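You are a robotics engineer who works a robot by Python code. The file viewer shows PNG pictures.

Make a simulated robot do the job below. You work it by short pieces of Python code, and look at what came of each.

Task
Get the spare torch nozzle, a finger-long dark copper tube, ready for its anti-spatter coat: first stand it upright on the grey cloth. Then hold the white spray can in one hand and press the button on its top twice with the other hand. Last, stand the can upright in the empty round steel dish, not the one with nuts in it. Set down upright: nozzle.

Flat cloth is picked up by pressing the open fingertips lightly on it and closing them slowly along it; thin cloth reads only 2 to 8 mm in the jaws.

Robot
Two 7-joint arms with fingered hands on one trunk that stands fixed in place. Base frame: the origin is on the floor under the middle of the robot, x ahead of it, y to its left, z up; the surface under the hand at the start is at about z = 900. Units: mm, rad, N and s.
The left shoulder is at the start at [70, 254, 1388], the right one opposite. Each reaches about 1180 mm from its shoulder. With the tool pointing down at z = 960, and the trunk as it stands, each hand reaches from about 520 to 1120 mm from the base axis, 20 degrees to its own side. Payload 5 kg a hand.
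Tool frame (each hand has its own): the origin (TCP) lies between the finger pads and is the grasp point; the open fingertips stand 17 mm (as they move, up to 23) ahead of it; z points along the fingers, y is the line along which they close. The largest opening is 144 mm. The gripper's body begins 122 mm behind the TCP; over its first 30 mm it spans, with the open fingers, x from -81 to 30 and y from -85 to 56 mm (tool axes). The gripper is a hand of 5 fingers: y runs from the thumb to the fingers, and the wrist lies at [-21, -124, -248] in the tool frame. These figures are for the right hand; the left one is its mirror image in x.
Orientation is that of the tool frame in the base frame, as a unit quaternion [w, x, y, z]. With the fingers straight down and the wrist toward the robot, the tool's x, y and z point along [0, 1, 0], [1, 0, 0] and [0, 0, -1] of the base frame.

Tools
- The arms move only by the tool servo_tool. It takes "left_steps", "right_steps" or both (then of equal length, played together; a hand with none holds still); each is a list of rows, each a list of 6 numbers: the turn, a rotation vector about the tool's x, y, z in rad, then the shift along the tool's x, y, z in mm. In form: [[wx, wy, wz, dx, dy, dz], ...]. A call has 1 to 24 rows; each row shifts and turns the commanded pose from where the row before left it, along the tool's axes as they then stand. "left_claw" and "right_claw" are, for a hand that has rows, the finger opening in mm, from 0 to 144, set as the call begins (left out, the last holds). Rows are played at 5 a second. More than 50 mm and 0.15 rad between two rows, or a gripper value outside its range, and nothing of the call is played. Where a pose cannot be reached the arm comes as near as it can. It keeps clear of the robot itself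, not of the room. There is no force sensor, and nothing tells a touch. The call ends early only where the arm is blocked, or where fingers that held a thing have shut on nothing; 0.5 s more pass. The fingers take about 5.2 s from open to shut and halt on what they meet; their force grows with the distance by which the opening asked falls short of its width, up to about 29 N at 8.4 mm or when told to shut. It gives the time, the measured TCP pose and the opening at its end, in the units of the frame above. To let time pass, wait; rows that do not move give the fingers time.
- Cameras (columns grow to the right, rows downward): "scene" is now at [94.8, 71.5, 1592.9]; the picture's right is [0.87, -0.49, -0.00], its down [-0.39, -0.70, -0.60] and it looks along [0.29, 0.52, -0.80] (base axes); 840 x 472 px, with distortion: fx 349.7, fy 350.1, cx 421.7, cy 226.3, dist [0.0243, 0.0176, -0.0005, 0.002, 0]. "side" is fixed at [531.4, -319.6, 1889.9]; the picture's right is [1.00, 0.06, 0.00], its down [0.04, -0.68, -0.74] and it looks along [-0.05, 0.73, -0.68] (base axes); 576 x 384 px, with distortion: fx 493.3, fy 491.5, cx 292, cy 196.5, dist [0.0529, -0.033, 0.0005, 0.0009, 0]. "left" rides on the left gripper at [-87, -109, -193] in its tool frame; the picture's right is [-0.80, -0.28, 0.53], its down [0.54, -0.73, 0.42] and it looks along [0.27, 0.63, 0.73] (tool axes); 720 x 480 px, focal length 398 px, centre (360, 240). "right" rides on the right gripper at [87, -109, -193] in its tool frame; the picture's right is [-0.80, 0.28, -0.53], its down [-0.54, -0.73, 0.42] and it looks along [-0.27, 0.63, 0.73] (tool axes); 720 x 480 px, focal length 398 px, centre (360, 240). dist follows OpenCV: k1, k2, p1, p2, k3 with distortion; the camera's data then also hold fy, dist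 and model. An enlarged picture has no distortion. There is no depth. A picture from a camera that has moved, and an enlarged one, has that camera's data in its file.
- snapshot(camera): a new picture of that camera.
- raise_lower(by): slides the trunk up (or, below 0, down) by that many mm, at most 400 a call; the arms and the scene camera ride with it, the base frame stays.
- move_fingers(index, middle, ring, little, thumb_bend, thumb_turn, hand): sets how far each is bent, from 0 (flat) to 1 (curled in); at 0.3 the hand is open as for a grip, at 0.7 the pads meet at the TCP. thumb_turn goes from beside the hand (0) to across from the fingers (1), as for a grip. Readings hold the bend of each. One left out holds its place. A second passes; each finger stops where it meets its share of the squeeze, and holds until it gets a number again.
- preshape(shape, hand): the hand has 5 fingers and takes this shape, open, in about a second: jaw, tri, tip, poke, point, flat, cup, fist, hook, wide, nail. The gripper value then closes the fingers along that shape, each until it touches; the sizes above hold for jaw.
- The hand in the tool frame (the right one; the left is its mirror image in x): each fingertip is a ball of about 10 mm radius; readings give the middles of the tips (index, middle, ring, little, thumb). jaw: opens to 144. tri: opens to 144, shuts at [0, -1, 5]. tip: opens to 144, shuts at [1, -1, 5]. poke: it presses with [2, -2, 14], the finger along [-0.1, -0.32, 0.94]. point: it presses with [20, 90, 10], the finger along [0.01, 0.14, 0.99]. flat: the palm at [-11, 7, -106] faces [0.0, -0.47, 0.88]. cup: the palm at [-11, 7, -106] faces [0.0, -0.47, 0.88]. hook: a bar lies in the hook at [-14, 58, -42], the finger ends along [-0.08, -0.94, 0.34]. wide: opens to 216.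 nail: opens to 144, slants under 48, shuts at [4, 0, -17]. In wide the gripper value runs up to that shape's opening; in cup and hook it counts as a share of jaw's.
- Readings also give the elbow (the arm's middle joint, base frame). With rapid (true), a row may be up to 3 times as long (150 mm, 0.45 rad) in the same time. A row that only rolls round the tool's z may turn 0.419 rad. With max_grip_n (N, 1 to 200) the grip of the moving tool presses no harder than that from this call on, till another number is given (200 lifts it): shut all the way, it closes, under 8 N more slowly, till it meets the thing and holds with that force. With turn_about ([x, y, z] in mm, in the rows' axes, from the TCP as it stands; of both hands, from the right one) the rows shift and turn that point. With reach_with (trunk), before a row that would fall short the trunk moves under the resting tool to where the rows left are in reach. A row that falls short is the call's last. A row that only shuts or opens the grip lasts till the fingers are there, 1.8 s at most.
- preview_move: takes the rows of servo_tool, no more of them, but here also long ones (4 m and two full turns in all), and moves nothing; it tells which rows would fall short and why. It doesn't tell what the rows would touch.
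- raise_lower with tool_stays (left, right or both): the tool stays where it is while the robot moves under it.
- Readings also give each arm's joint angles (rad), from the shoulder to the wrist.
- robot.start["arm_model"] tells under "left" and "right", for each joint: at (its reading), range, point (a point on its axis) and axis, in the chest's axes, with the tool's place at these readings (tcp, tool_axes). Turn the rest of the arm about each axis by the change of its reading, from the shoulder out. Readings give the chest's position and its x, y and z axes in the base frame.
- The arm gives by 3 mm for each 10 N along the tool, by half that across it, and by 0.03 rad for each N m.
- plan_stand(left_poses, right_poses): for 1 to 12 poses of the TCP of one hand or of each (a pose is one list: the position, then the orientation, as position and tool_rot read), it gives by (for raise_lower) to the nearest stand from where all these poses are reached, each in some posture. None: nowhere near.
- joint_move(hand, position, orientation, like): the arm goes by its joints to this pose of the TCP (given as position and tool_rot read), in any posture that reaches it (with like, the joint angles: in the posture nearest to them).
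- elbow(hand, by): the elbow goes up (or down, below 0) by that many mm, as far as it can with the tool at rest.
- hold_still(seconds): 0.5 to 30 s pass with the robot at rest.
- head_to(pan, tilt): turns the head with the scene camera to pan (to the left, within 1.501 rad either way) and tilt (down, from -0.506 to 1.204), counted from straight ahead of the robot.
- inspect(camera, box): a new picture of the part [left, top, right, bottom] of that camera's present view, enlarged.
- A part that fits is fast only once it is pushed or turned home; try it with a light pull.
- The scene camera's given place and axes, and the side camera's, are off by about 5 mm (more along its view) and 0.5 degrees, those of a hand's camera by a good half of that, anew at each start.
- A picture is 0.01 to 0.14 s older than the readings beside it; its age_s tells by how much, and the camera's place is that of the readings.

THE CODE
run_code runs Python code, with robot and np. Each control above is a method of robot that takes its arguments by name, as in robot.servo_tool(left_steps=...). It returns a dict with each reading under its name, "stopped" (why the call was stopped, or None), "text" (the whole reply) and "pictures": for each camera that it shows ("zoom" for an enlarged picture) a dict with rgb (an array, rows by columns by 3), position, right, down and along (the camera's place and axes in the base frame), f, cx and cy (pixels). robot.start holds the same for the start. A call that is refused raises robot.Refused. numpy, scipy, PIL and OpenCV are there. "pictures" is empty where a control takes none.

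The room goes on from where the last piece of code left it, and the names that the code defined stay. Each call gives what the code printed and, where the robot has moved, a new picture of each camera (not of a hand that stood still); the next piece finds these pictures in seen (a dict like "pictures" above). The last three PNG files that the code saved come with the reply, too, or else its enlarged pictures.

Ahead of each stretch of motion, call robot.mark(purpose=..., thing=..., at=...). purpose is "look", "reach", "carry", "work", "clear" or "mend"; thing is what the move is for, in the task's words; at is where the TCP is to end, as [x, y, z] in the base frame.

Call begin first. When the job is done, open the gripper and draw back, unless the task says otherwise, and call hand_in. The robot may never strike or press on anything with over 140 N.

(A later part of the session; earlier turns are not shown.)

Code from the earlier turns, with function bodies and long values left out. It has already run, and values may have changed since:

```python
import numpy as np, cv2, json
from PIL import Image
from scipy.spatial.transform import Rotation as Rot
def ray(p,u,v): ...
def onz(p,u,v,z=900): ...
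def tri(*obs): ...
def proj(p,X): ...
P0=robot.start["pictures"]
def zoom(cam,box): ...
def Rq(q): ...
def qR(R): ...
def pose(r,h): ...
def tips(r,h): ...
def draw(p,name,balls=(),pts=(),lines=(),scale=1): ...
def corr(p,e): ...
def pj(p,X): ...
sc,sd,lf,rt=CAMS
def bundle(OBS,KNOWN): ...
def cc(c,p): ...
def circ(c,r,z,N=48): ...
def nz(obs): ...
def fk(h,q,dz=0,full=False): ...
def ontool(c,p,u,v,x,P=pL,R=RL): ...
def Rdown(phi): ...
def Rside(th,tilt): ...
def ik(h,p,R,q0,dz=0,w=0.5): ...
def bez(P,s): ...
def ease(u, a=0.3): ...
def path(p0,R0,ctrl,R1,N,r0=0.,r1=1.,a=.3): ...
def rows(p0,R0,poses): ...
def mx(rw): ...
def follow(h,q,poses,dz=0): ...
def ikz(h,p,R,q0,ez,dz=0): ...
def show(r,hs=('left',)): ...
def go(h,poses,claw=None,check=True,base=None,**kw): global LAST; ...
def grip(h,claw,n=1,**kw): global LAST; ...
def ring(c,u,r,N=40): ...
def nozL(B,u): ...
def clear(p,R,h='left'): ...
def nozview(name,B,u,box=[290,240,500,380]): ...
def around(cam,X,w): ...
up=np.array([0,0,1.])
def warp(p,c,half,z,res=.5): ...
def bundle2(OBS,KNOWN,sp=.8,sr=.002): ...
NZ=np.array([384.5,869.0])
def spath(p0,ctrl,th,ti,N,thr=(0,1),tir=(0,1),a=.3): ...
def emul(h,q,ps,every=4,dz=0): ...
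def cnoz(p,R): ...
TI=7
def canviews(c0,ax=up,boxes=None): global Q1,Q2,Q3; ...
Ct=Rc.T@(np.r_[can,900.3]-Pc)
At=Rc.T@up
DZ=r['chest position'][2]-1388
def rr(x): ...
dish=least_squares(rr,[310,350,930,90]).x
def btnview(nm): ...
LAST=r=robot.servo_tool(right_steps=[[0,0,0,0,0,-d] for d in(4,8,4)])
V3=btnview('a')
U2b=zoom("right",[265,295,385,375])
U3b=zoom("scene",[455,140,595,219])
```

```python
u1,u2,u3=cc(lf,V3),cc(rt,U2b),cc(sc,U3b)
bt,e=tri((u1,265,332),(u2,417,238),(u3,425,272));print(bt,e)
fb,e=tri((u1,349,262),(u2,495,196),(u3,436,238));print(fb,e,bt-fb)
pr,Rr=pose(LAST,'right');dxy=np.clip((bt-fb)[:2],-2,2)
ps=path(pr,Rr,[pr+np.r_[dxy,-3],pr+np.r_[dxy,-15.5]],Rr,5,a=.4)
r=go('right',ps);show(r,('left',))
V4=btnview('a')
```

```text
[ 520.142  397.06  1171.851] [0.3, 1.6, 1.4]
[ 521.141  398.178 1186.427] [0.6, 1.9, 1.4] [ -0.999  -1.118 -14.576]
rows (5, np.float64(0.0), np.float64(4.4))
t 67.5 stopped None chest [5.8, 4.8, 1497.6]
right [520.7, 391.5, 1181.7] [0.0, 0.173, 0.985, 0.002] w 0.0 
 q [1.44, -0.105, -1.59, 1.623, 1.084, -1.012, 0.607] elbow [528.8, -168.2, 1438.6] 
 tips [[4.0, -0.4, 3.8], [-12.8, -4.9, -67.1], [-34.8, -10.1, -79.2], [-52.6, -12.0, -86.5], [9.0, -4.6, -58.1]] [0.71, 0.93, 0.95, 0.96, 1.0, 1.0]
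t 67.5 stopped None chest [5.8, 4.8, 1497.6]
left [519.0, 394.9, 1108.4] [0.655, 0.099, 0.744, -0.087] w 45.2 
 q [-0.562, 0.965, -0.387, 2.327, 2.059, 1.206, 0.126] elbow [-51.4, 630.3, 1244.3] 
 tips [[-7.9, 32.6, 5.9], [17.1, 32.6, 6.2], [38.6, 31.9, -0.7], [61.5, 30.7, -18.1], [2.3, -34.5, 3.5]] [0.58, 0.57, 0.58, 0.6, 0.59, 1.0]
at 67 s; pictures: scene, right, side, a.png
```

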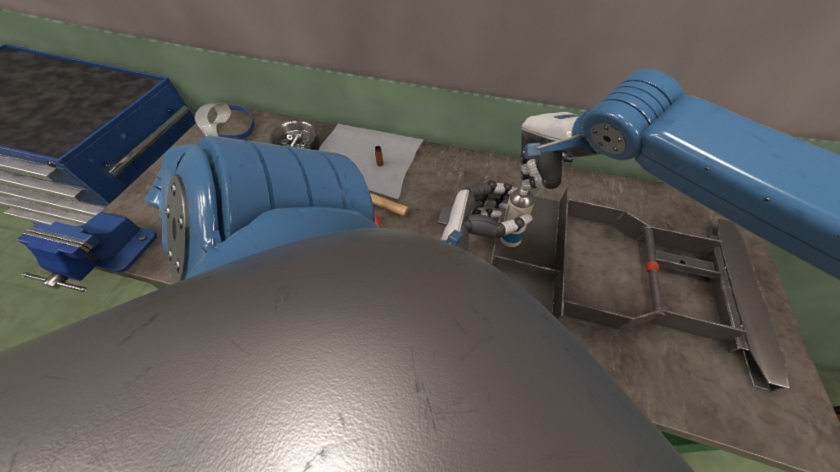

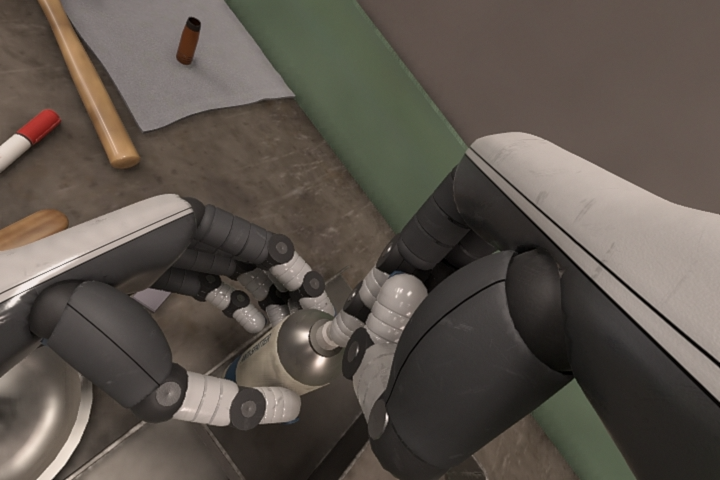

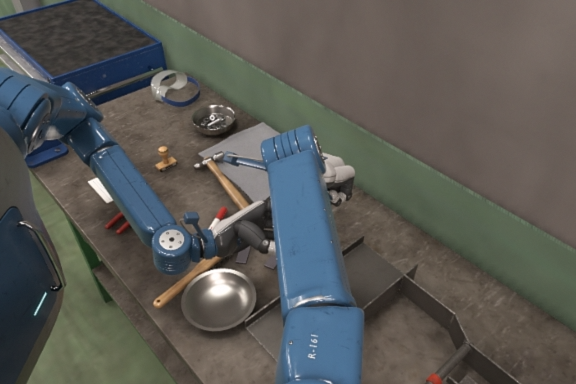

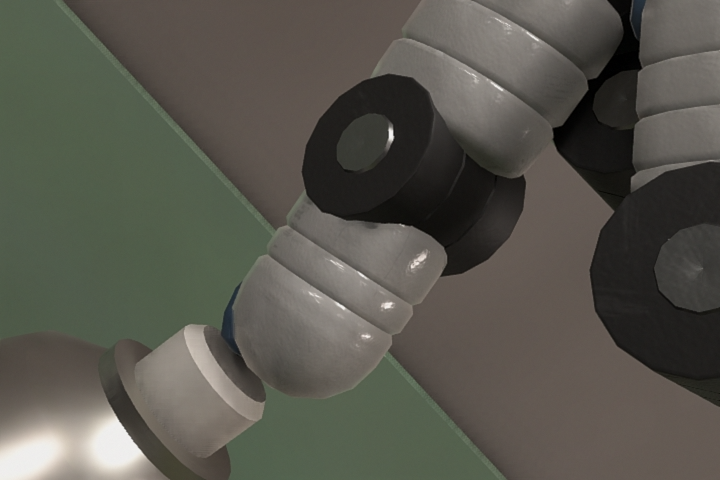

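```python
p,R=pose(LAST,'left');p=p+[0,0,2.5];pr,Rr=pose(LAST,'right')
Rd=Rside(-32,TI);hov=np.r_[dish[:2],903+25]-Rd@Ct
psl=[(p,R)]*4+path(p,R,[[400,375,1112],hov+[0,0,55],hov],Rd,14,a=.38)
psr=path(pr,Rr,[pr+[0,0,70],pr+[10,-15,95],[665,170,1280]],Rdown(55),18,r0=.2,a=.35)
rl,rr_=rows(p,R,psl),rows(pr,Rr,psr);print(mx(rl),mx(rr_),hov)
print(np.array([np.r_[a+b@Ct,c-pr] for (a,b),(c,d) in zip(psl,psr)]).round())
t=robot.preview_move(left_steps=rl,right_steps=rr_)['text'];print(t)
if t.startswith('every'):
    robot.mark(purpose="carry",thing="white spray can",at=[float(v) for v in hov-[0,0,25]])
    LAST=r=robot.servo_tool(left_steps=rl,right_steps=rr_);show(r,('left','right'))
    p,R=pose(LAST,'left');c0=p+R@Ct;print(c0,R@At)
    Y1=zoom("left",[150,220,540,480]);Y2=zoom("side",[125,210,320,340])
    L=[ring(c0+up*h,up,r_) for h,r_ in((0,26.3),(154.7,26.3),(189,7.5))]+[circ(dish,dish[3],dish[2])]
    draw(cc(lf,Y1),'a.png',lines=L,scale=1.5);draw(cc(sd,Y2),'b.png',lines=L,scale=2)
```

```text
(18, np.float64(0.029), np.float64(22.9)) (18, np.float64(0.025), np.float64(23.7)) [ 315.625  361.629 1053.599]
[[ 522.  395.  985.    0.   -0.    3.]
 [ 522.  395.  985.    0.   -0.   12.]
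 [ 522.  395.  985.    1.   -1.   25.]
 [ 522.  395.  985.    3.   -5.   43.]
 [ 518.  395.  985.   10.  -15.   60.]
 [ 509.  393.  985.   20.  -31.   73.]
 [ 493.  391.  985.   33.  -50.   81.]
 [ 474.  387.  985.   45.  -69.   86.]
 [ 452.  384.  985.   58.  -89.   90.]
 [ 430.  380.  984.   71. -108.   92.]
 [ 407.  376.  982.   84. -128.   94.]
 [ 385.  372.  979.   97. -148.   96.]
 [ 363.  368.  975.  109. -167.   97.]
 [ 343.  365.  966.  121. -185.   97.]
 [ 328.  363.  954.  131. -200.   98.]
 [ 320.  361.  941.  138. -212.   98.]
 [ 319.  361.  931.  143. -219.   98.]
 [ 319.  361.  928.  144. -222.   98.]]
every row is in reach
left fingertips at the last pose, as now bent (base frame): [[339.0, 385.0, 1059.0], [338.0, 387.0, 1035.0], [331.0, 391.0, 1013.0], [314.0, 400.0, 993.0], [302.0, 329.0, 1049.0]]
right fingertips at the last pose, as now bent (base frame): [[663.0, 173.0, 1273.0], [674.0, 159.0, 1344.0], [689.0, 142.0, 1356.0], [702.0, 130.0, 1364.0], [656.0, 172.0, 1335.0]]
t 71.5 stopped None chest [5.7, 4.3, 1501.4]
left [317.7, 363.2, 1051.6] [0.642, 0.204, 0.717, -0.181] w 45.2 
 q [-0.855, 1.22, -0.677, 2.229, 1.531, 1.379, 0.613] elbow [-47.7, 685.6, 1360.5] 
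 tips [[-8.5, 33.2, 4.9], [15.4, 33.3, 5.2], [38.3, 30.9, -0.4], [61.5, 30.7, -18.1], [0.3, -35.3, 4.4]] [0.58, 0.57, 0.59, 0.6, 0.57, 1.0]
right [665.5, 169.7, 1275.9] [-0.001, 0.3, 0.954, -0.001] w 0.0 
 q [1.532, 0.326, -1.466, 1.787, 1.23, -1.107, 0.559] elbow [523.1, -372.9, 1486.3] 
 tips [[4.0, -0.4, 3.8], [-12.8, -4.9, -67.1], [-34.8, -10.1, -79.2], [-52.6, -12.0, -86.5], [9.0, -4.6, -58.1]] [0.71, 0.93, 0.95, 0.96, 1.0, 1.0]
[322.162 362.084 926.046] [-0.011  0.004  1.   ]
at 72 s; pictures: scene, right, left, side, a.png, b.png
```

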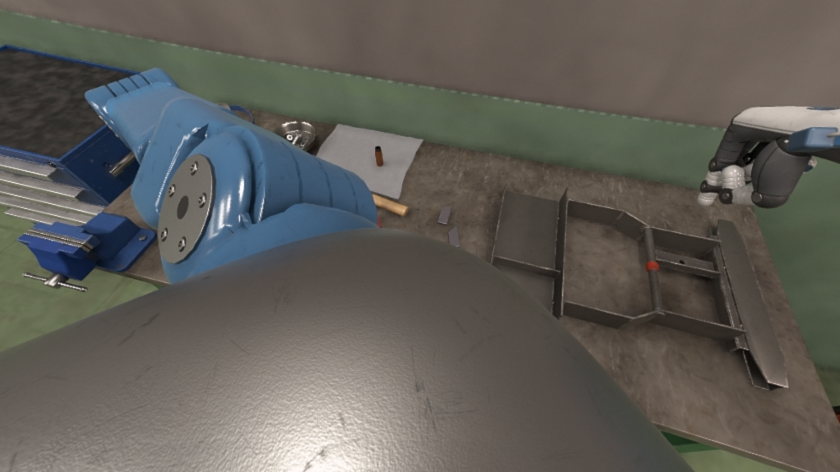

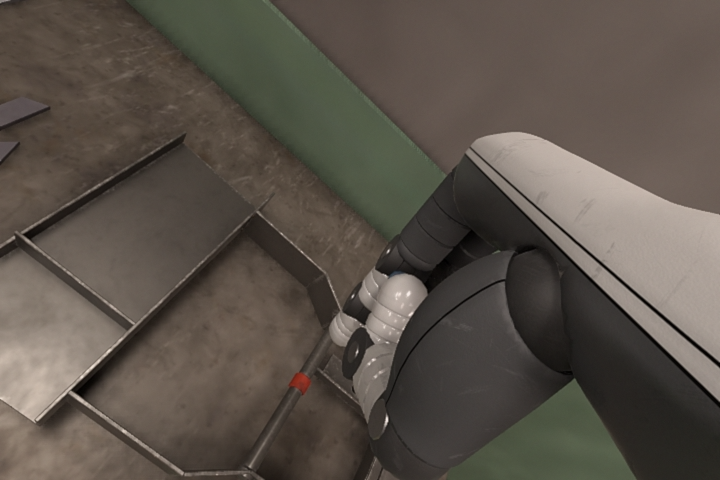

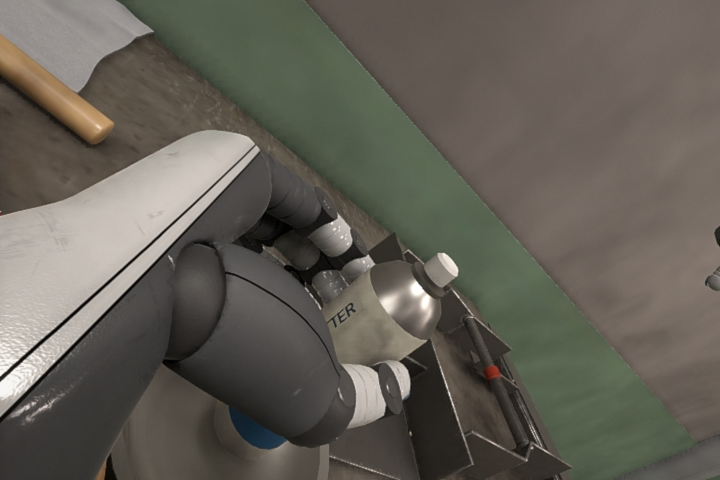

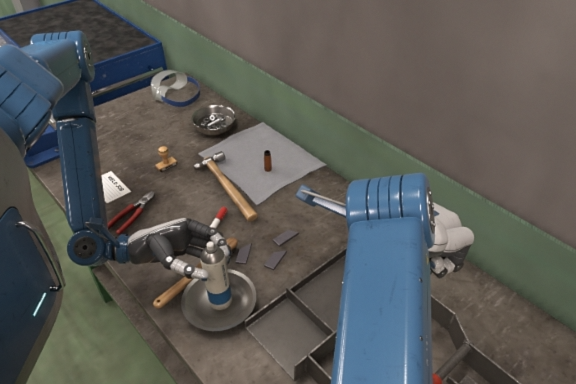

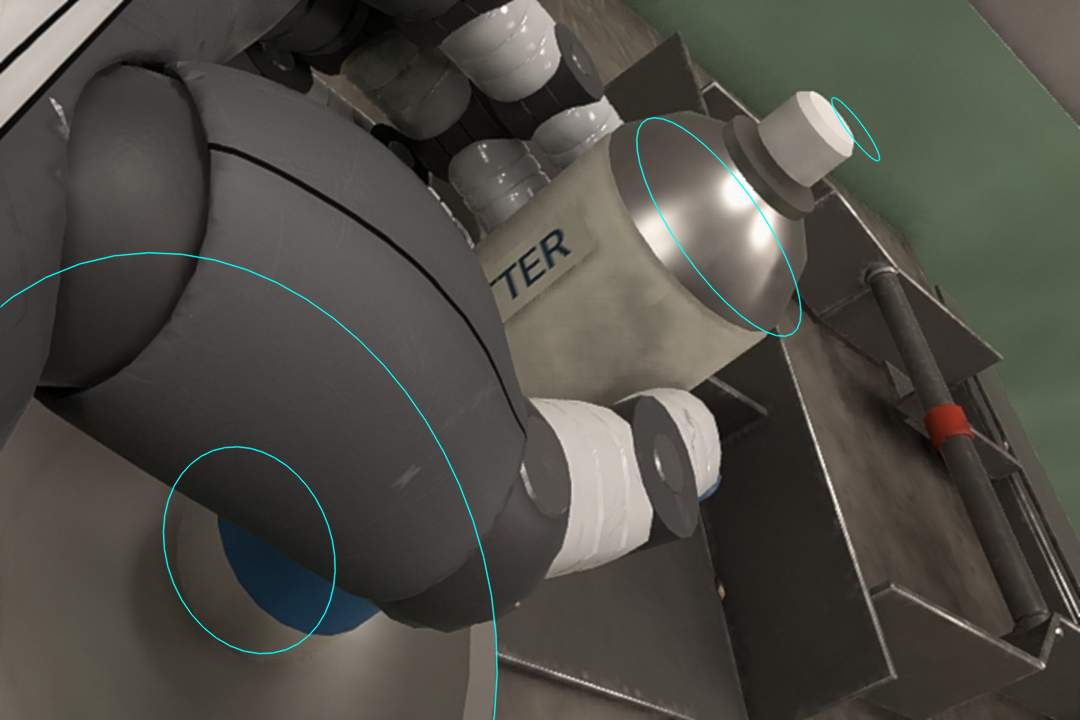

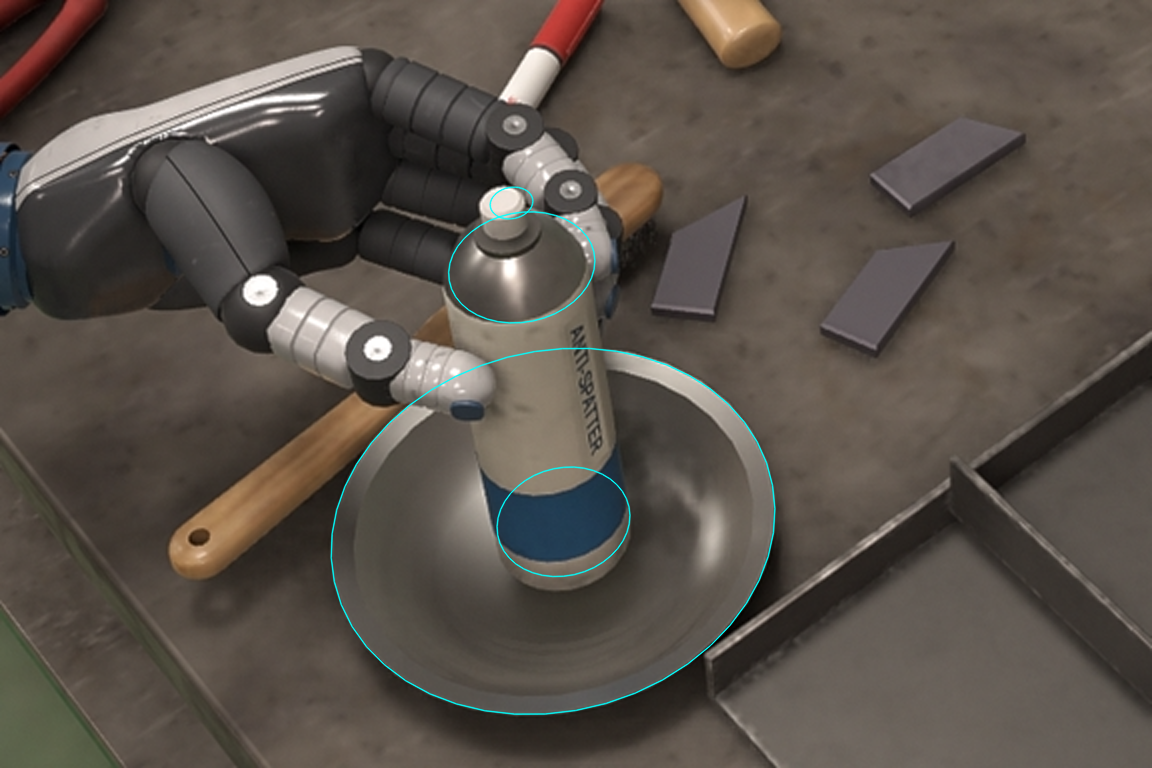

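```python
y1,y2=cc(lf,Y1),cc(sd,Y2)
top,e=tri((y1,832/1.5,121/1.5),(y2,251,100.5));print(top,e)
bot,e=tri((y1,261/1.5,559/1.5),(y2,564.5/2,537/2));print(bot,e)
ax=(top-bot);print(np.linalg.norm(ax));ax/=np.linalg.norm(ax);print(ax,np.degrees(np.arccos(ax[2])))
c0=top-189*ax;print(c0)
Y3=zoom("left",[150,340,360,480]);Y4=zoom("side",[150,235,294,331])
L=[ring(c0+ax*h,ax,r_) for h,r_ in((0,25),(15.5,26.3),(154.7,26.3),(189,7))]+[circ(dish,26,903)]
Yb=dict(Y3);Yb['rgb']=(255*(Y3['rgb']/255.)**.7).astype(np.uint8)
draw(cc(lf,Yb),'a.png',lines=L,scale=1.3);draw(cc(sd,Y4),'b.png',lines=L,scale=2);draw(y1,'c.png',lines=L,scale=1.3)
```

```text
[ 318.17   365.435 1112.68 ] [0.6, 0.6]
[323.741 357.208 923.089] [0.9, 0.9]
189.85104035302382
[-0.029  0.043  0.999] 2.999987580614811
[323.716 357.244 923.939]
at 72 s; pictures: a.png, b.png, c.png
```

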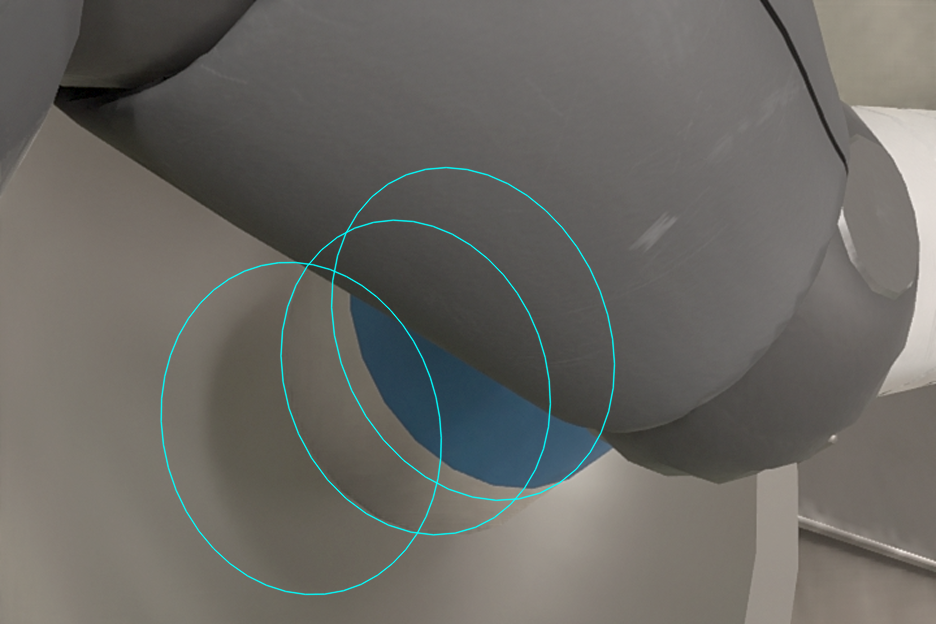

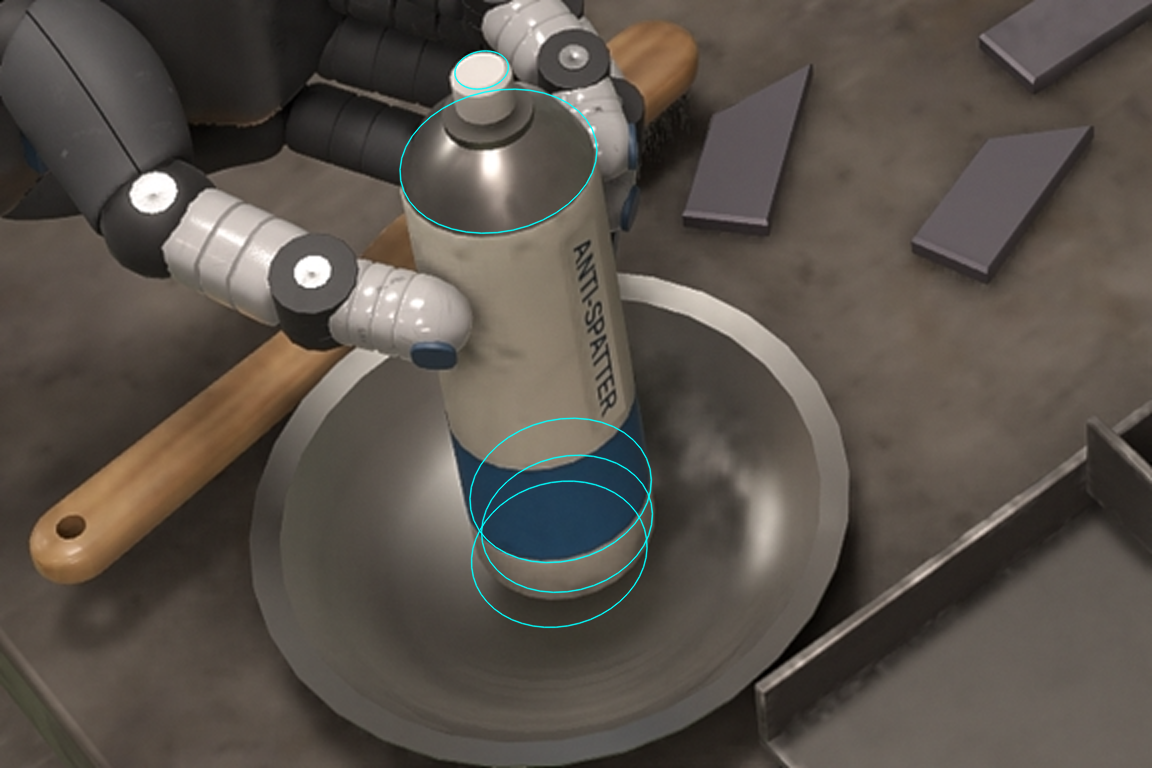

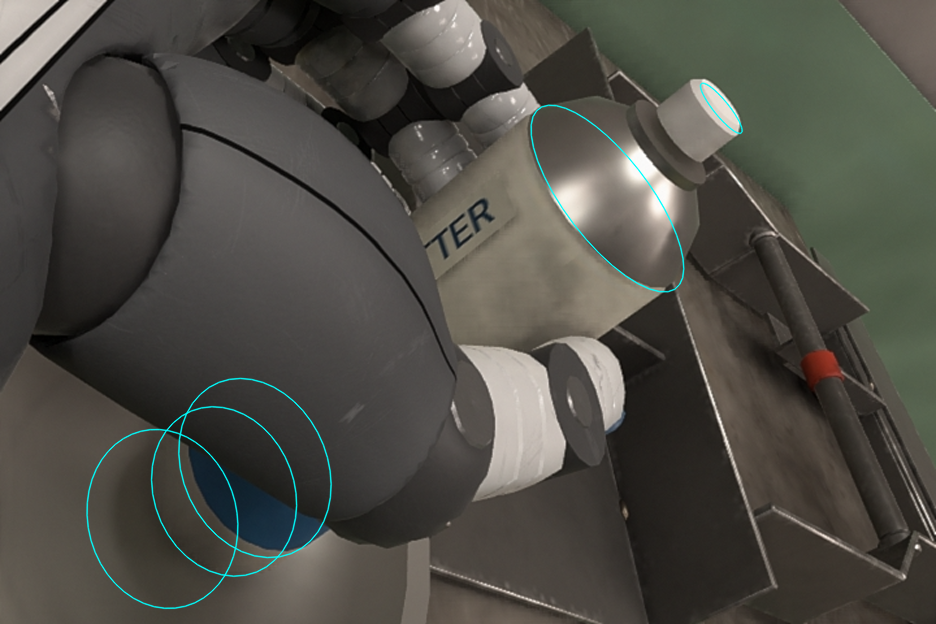

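```python
p,R=pose(LAST,'left');Ct2=R.T@(c0-p);At2=R.T@ax
Rcor=Rot.from_rotvec(np.cross(ax,up)*.93).as_matrix()@R
tgt=np.r_[dish[0]+.3,dish[1],902.5]-Rcor@Ct2;print(tgt)
V5=zoom("left",[385,180,565,300])
r=go('left',path(p,R,[tgt+[0,0,9],tgt],Rcor,7,r1=.7,a=.45))
V6=zoom("left",[385,180,565,300]);Y3=zoom("left",[150,340,360,480]);Y4=zoom("side",[150,235,294,331])
Image.fromarray(np.hstack([V5['rgb'][240:,:360],V6['rgb'][240:,:360]])).resize((1440,480)).save('c.png')
c1=np.r_[dish[:2],902.5]
L=[ring(c1+up*h,up,r_) for h,r_ in((0,25),(154.7,26.3),(189,7))]+[circ(dish,dish[3],dish[2])]
Yb=dict(Y3);Yb['rgb']=(255*(Y3['rgb']/255.)**.7).astype(np.uint8)
draw(cc(lf,Yb),'a.png',lines=[],scale=1.3);draw(cc(sd,Y4),'b.png',lines=L,scale=2)
```

```text
[ 316.497  361.784 1030.414]
rows (7, np.float64(0.015), np.float64(4.5))
t 73.1 stopped None chest [5.5, 4.2, 1501.4]
left [316.0, 359.3, 1031.0] [0.627, 0.216, 0.729, -0.17] w 45.2 
 q [-0.841, 1.192, -0.684, 2.204, 1.539, 1.347, 0.567] elbow [-57.4, 679.8, 1347.9] 
 tips [[-8.5, 33.2, 4.9], [15.4, 33.3, 5.2], [38.3, 30.9, -0.4], [61.5, 30.7, -18.1], [0.3, -35.3, 4.4]] [0.58, 0.57, 0.59, 0.6, 0.57, 1.0]
at 73 s; pictures: scene, left, side, c.png, a.png, b.png
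```

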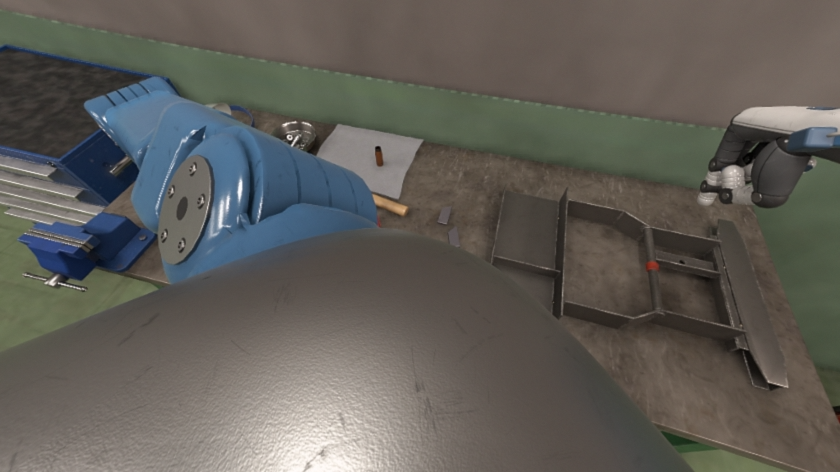

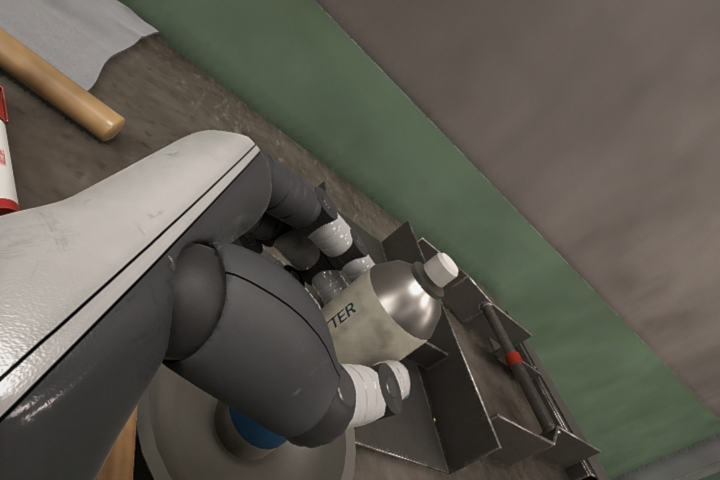

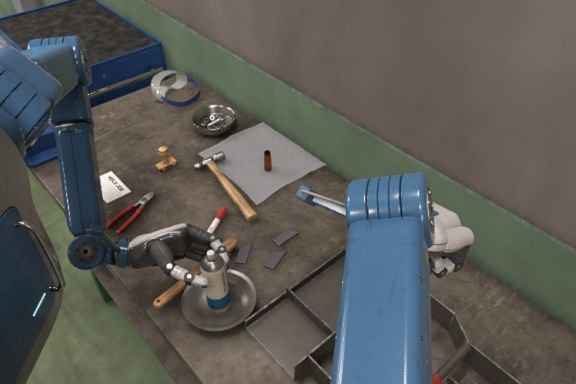

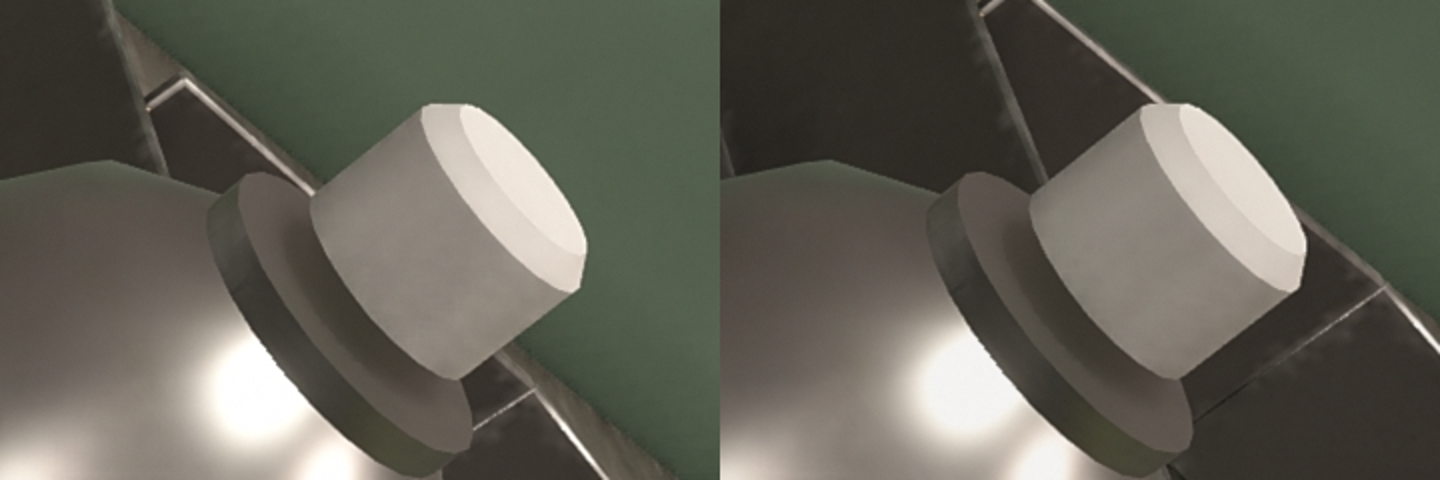

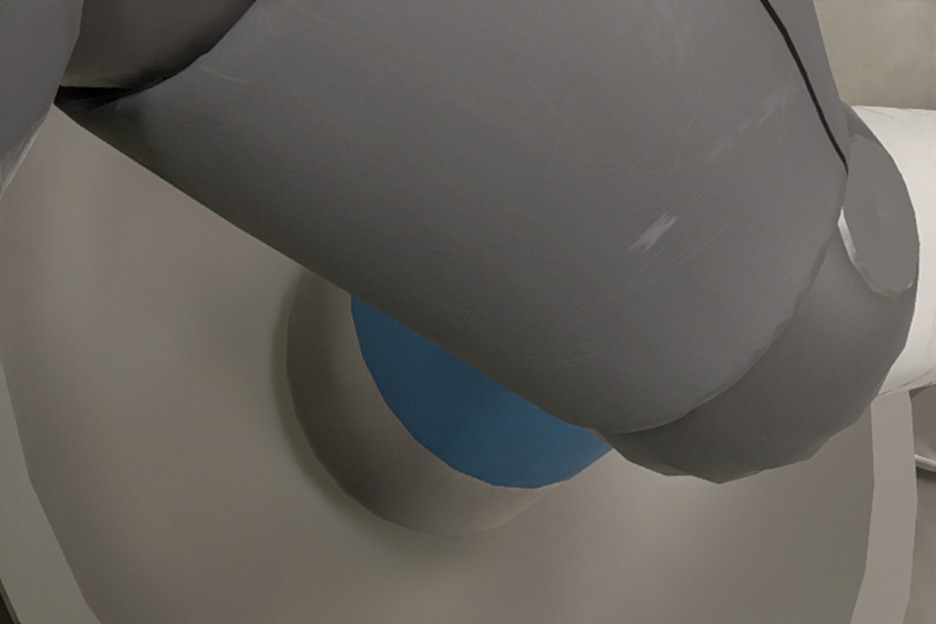

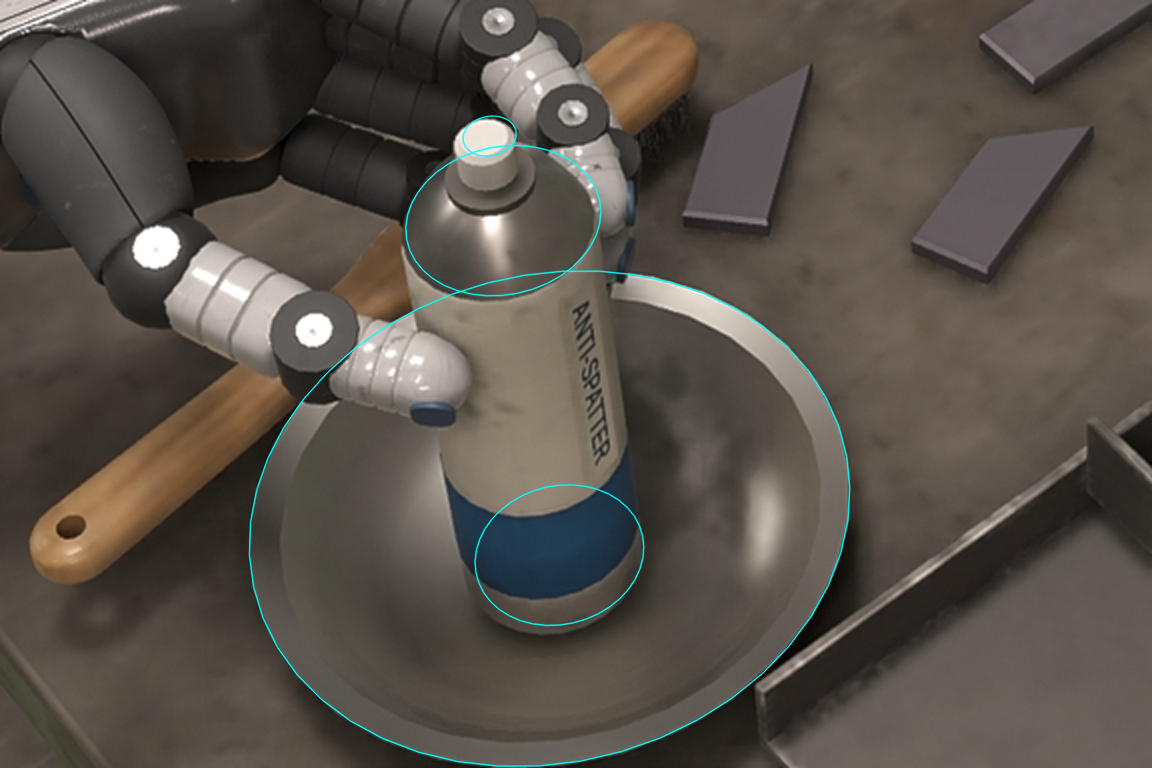

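```python
p,R=pose(LAST,'left')
r=go('left',[(p+[0,0,-1.4],R),(p+[0,0,-2.6],R)],check=False)
V7=zoom("left",[385,180,565,300]);Y3=zoom("left",[150,340,360,480]);Y4=zoom("side",[150,235,294,331])
Image.fromarray(np.hstack([V6['rgb'][240:,:360],V7['rgb'][240:,:360]])).resize((1440,480)).save('c.png')
Yb=dict(Y3);Yb['rgb']=(255*(Y3['rgb']/255.)**.7).astype(np.uint8)
draw(cc(lf,Yb),'a.png',lines=[],scale=1.3);draw(cc(sd,Y4),'b.png',lines=L,scale=2)
```

```text
rows (2, np.float64(0.0), np.float64(1.4))
t 73.7 stopped None chest [5.6, 4.2, 1501.4]
left [315.6, 358.8, 1028.9] [0.626, 0.215, 0.73, -0.17] w 45.8 
 q [-0.838, 1.187, -0.686, 2.199, 1.538, 1.344, 0.567] elbow [-53.8, 679.8, 1347.6] 
 tips [[-8.5, 33.2, 4.9], [15.4, 33.3, 5.2], [39.4, 31.2, -0.7], [61.5, 30.7, -18.1], [0.3, -35.3, 4.4]] [0.58, 0.57, 0.59, 0.6, 0.57, 1.0]
at 74 s; pictures: scene, side, c.png, a.png, b.png
```

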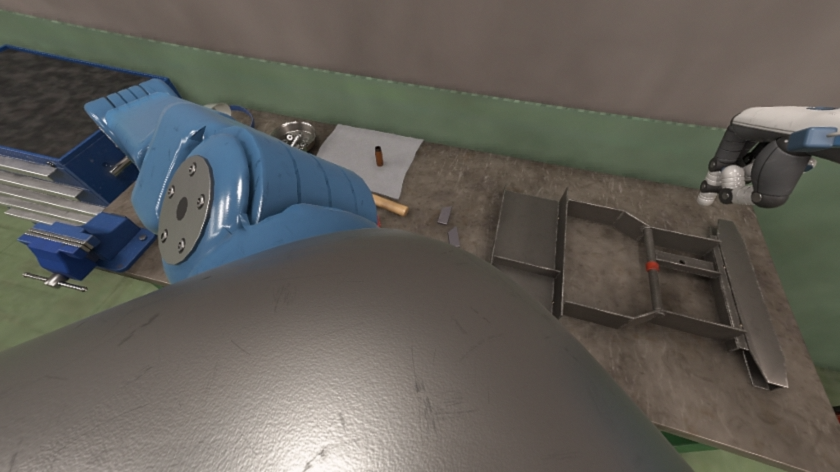

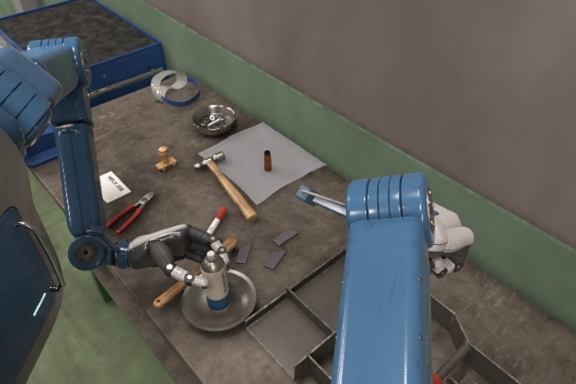

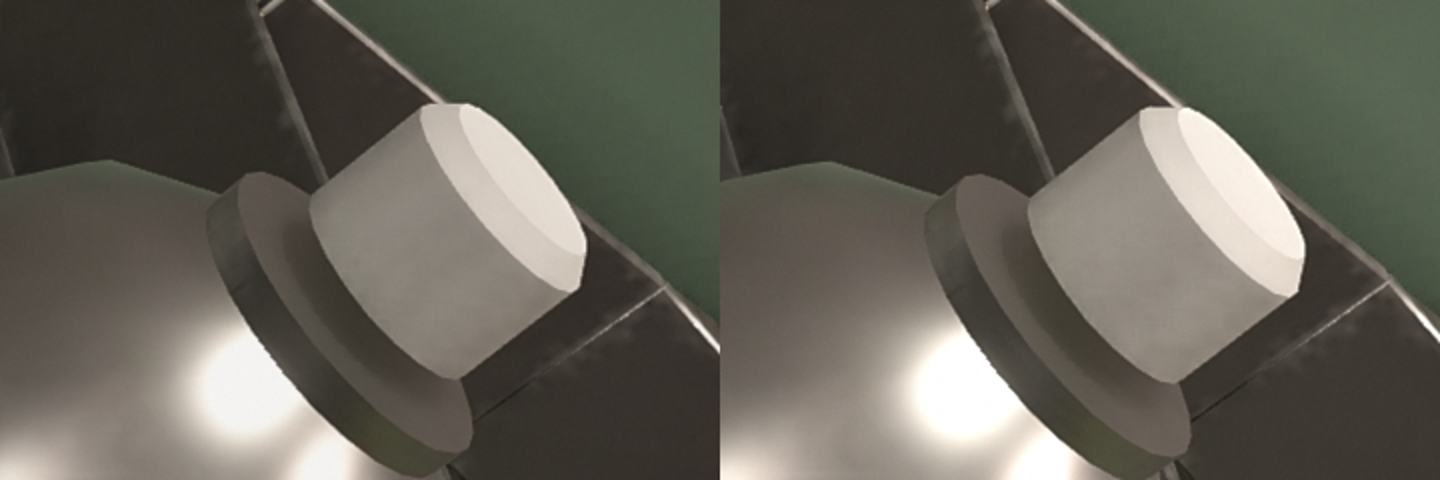

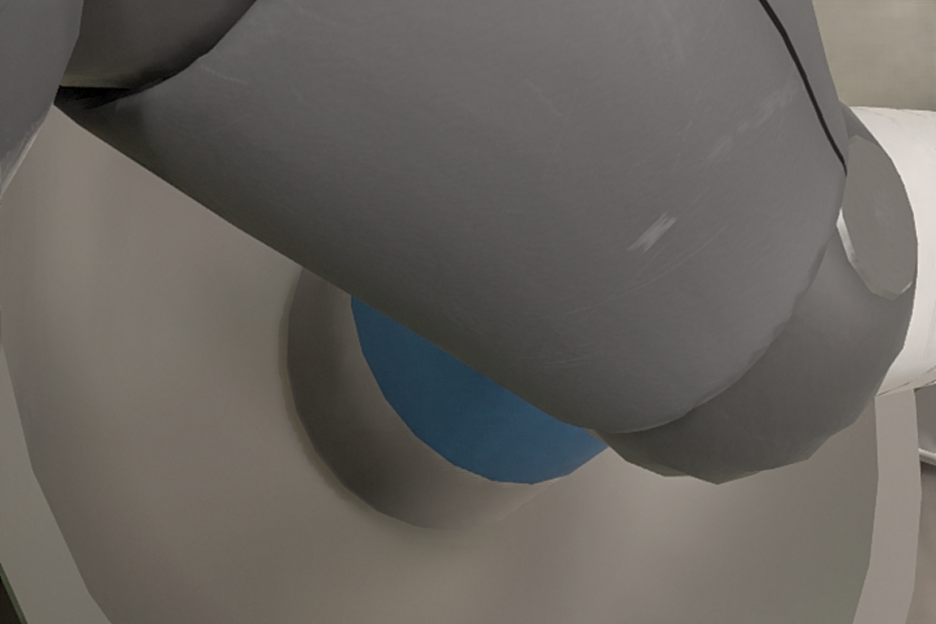

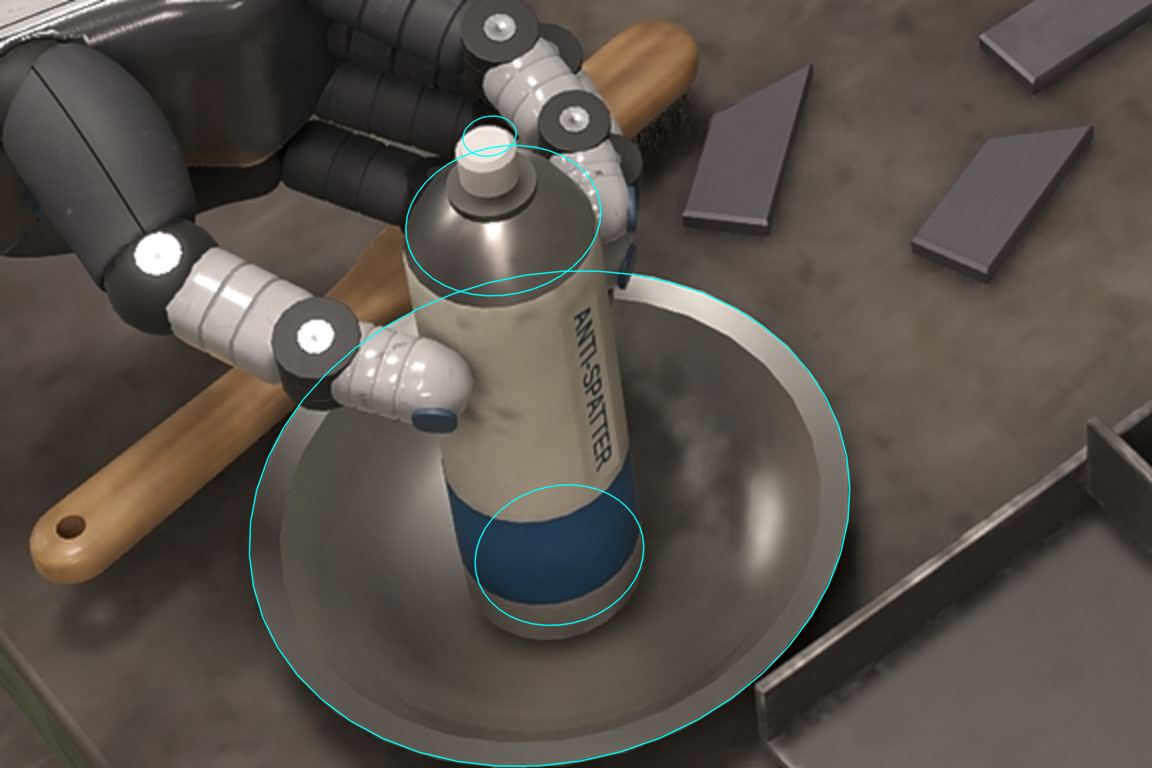

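```python
p,R=pose(LAST,'left');back=-Rside(-32,0)[:,2];endp=p+105*back+[0,0,110]
robot.mark(purpose="clear",thing="white spray can",at=[float(v) for v in endp])
r=grip('left',86,n=1)
Y4=zoom("side",[150,235,294,331]);Y1=zoom("left",[150,220,540,480])
draw(cc(lf,Y1),'a.png',lines=L,scale=1.3);draw(cc(sd,Y4),'b.png',lines=L,scale=2)
p,R=pose(LAST,'left')
ps=path(p,R,[p+60*back+[0,0,15],p+95*back+[0,0,50],endp],R,10,a=.4)
print(robot.preview_move(left_steps=rows(p,R,ps))['text']);emul('left',np.array(LAST['left_joint angles']),ps,2,DZ)
```

```text
t 76.1 stopped None chest [5.5, 4.0, 1501.3]
left [316.3, 359.2, 1027.8] [0.626, 0.217, 0.73, -0.17] w 84.3 
 q [-0.836, 1.185, -0.686, 2.196, 1.538, 1.342, 0.569] elbow [-59.2, 678.9, 1347.7] 
 tips [[-8.5, 53.1, 6.4], [15.7, 52.9, 6.2], [39.9, 53.7, 0.8], [60.2, 55.9, -17.0], [0.2, -53.8, 3.6]] [0.46, 0.46, 0.46, 0.46, 0.47, 1.0]
every row is in reach
left fingertips at the last pose, as now bent (base frame): [[260.0, 456.0, 1147.0], [258.0, 459.0, 1123.0], [251.0, 464.0, 1101.0], [234.0, 478.0, 1083.0], [201.0, 367.0, 1136.0]]
    [ 302.  368. 1033.] [-0.868  1.219 -0.686  2.197  1.532  1.375  0.598] 0 [ -51.  685. 1360.]
    [ 271.  388. 1051.] [-0.955  1.302 -0.698  2.215  1.506  1.482  0.648] 0 [ -33.  699. 1392.]
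    [ 244.  404. 1084.] [-1.046  1.414 -0.723  2.263  1.492  1.618  0.678] 0 [   0.  712. 1427.]
    [ 230.  413. 1122.] [-1.109  1.526 -0.761  2.329  1.484  1.746  0.681] 0 [  41.  720. 1455.]
    [ 227.  414. 1139.] [-1.129  1.572 -0.78   2.36   1.479  1.798  0.678] 0 [  59.  722. 1465.]
at 76 s; pictures: scene, left, side, a.png, b.png
```

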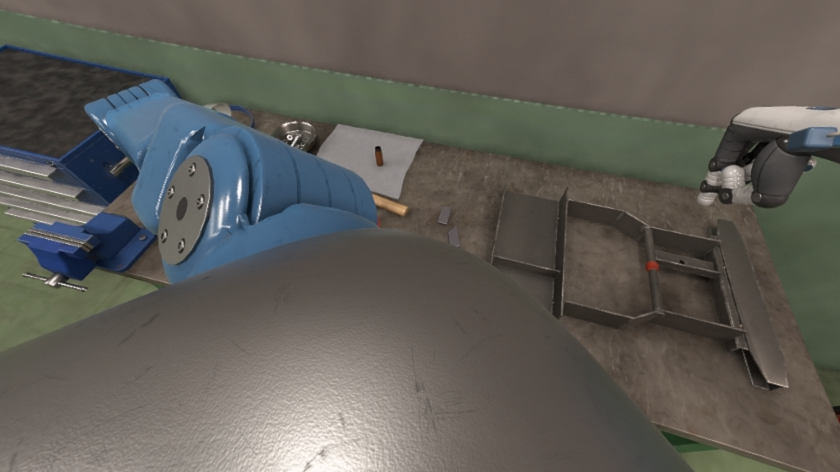

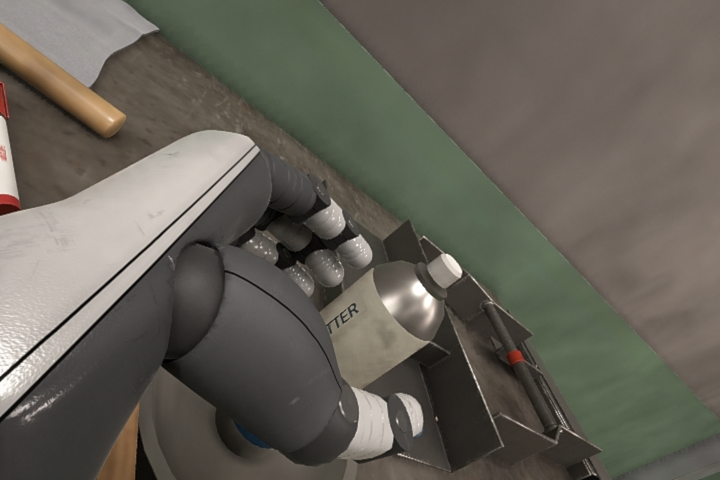

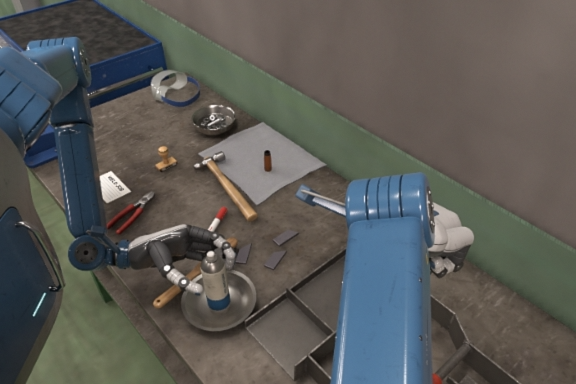

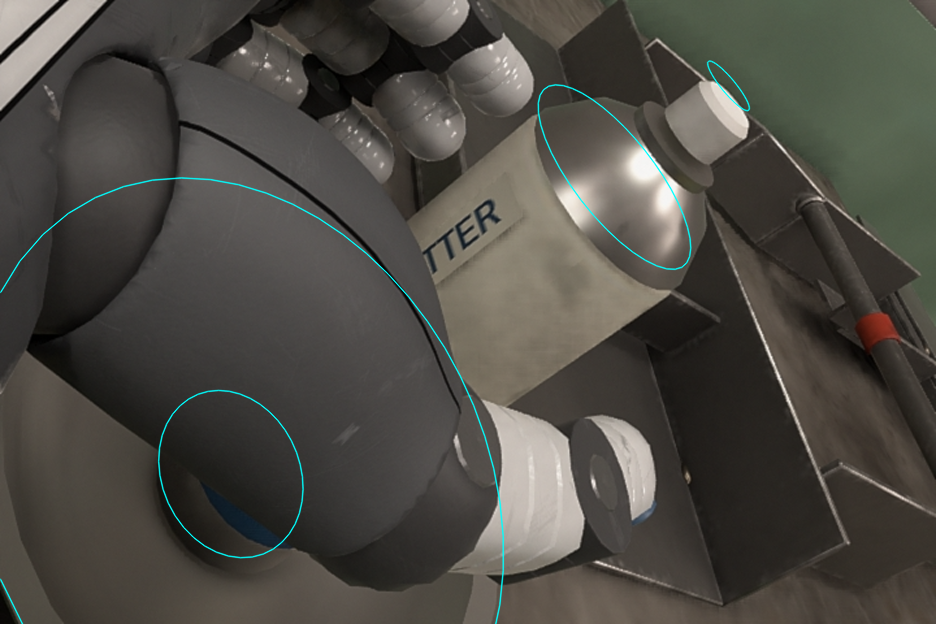

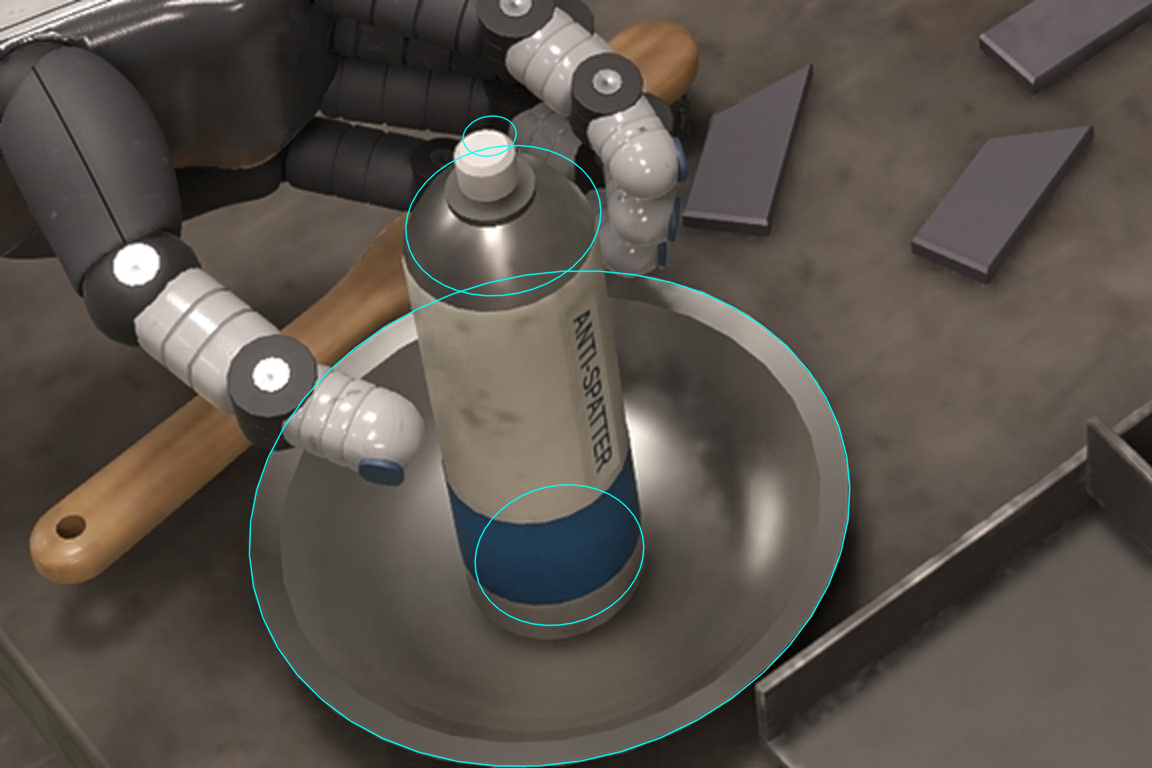

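```python
endp=p+100*back+[10,35,100]
robot.mark(purpose="clear",thing="white spray can",at=[float(v) for v in endp])
r=go('left',path(p,R,[p+65*back+[0,0,12],p+95*back+[0,0,45],endp],R,10,a=.4),claw=144)
Y4=zoom("side",[150,235,294,331]);M3=zoom('side',[200,110,335,200])
draw(cc(sd,Y4),'a.png',scale=1.5);draw(cc(sd,M3),'b.png',lines=nozL(np.r_[NZ,903.6],up),scale=1.5)
b=robot.snapshot(camera='side')['pictures']['side']['rgb'].astype(float);a=P0['side']['rgb'].astype(float)
Image.fromarray(cv2.resize(((a+b)/2).astype(np.uint8),None,fx=2,fy=2,interpolation=cv2.INTER_CUBIC)).save('c.png')
```

```text
rows (10, np.float64(0.0), np.float64(23.3))
t 78.6 stopped None chest [4.5, 3.8, 1497.0]
left [238.9, 447.5, 1126.1] [0.626, 0.217, 0.729, -0.171] w 136.9 
 q [-0.915, 1.613, -0.972, 2.306, 1.531, 1.806, 0.766] elbow [73.3, 725.1, 1472.8] 
 tips [[-9.2, 80.6, 4.7], [15.6, 81.4, 5.6], [39.0, 83.1, 0.4], [59.9, 75.9, -23.0], [0.0, -83.3, 3.3]] [0.3, 0.3, 0.3, 0.33, 0.34, 0.97]
at 80 s; pictures: scene, left, side, a.png, b.png, c.png
```

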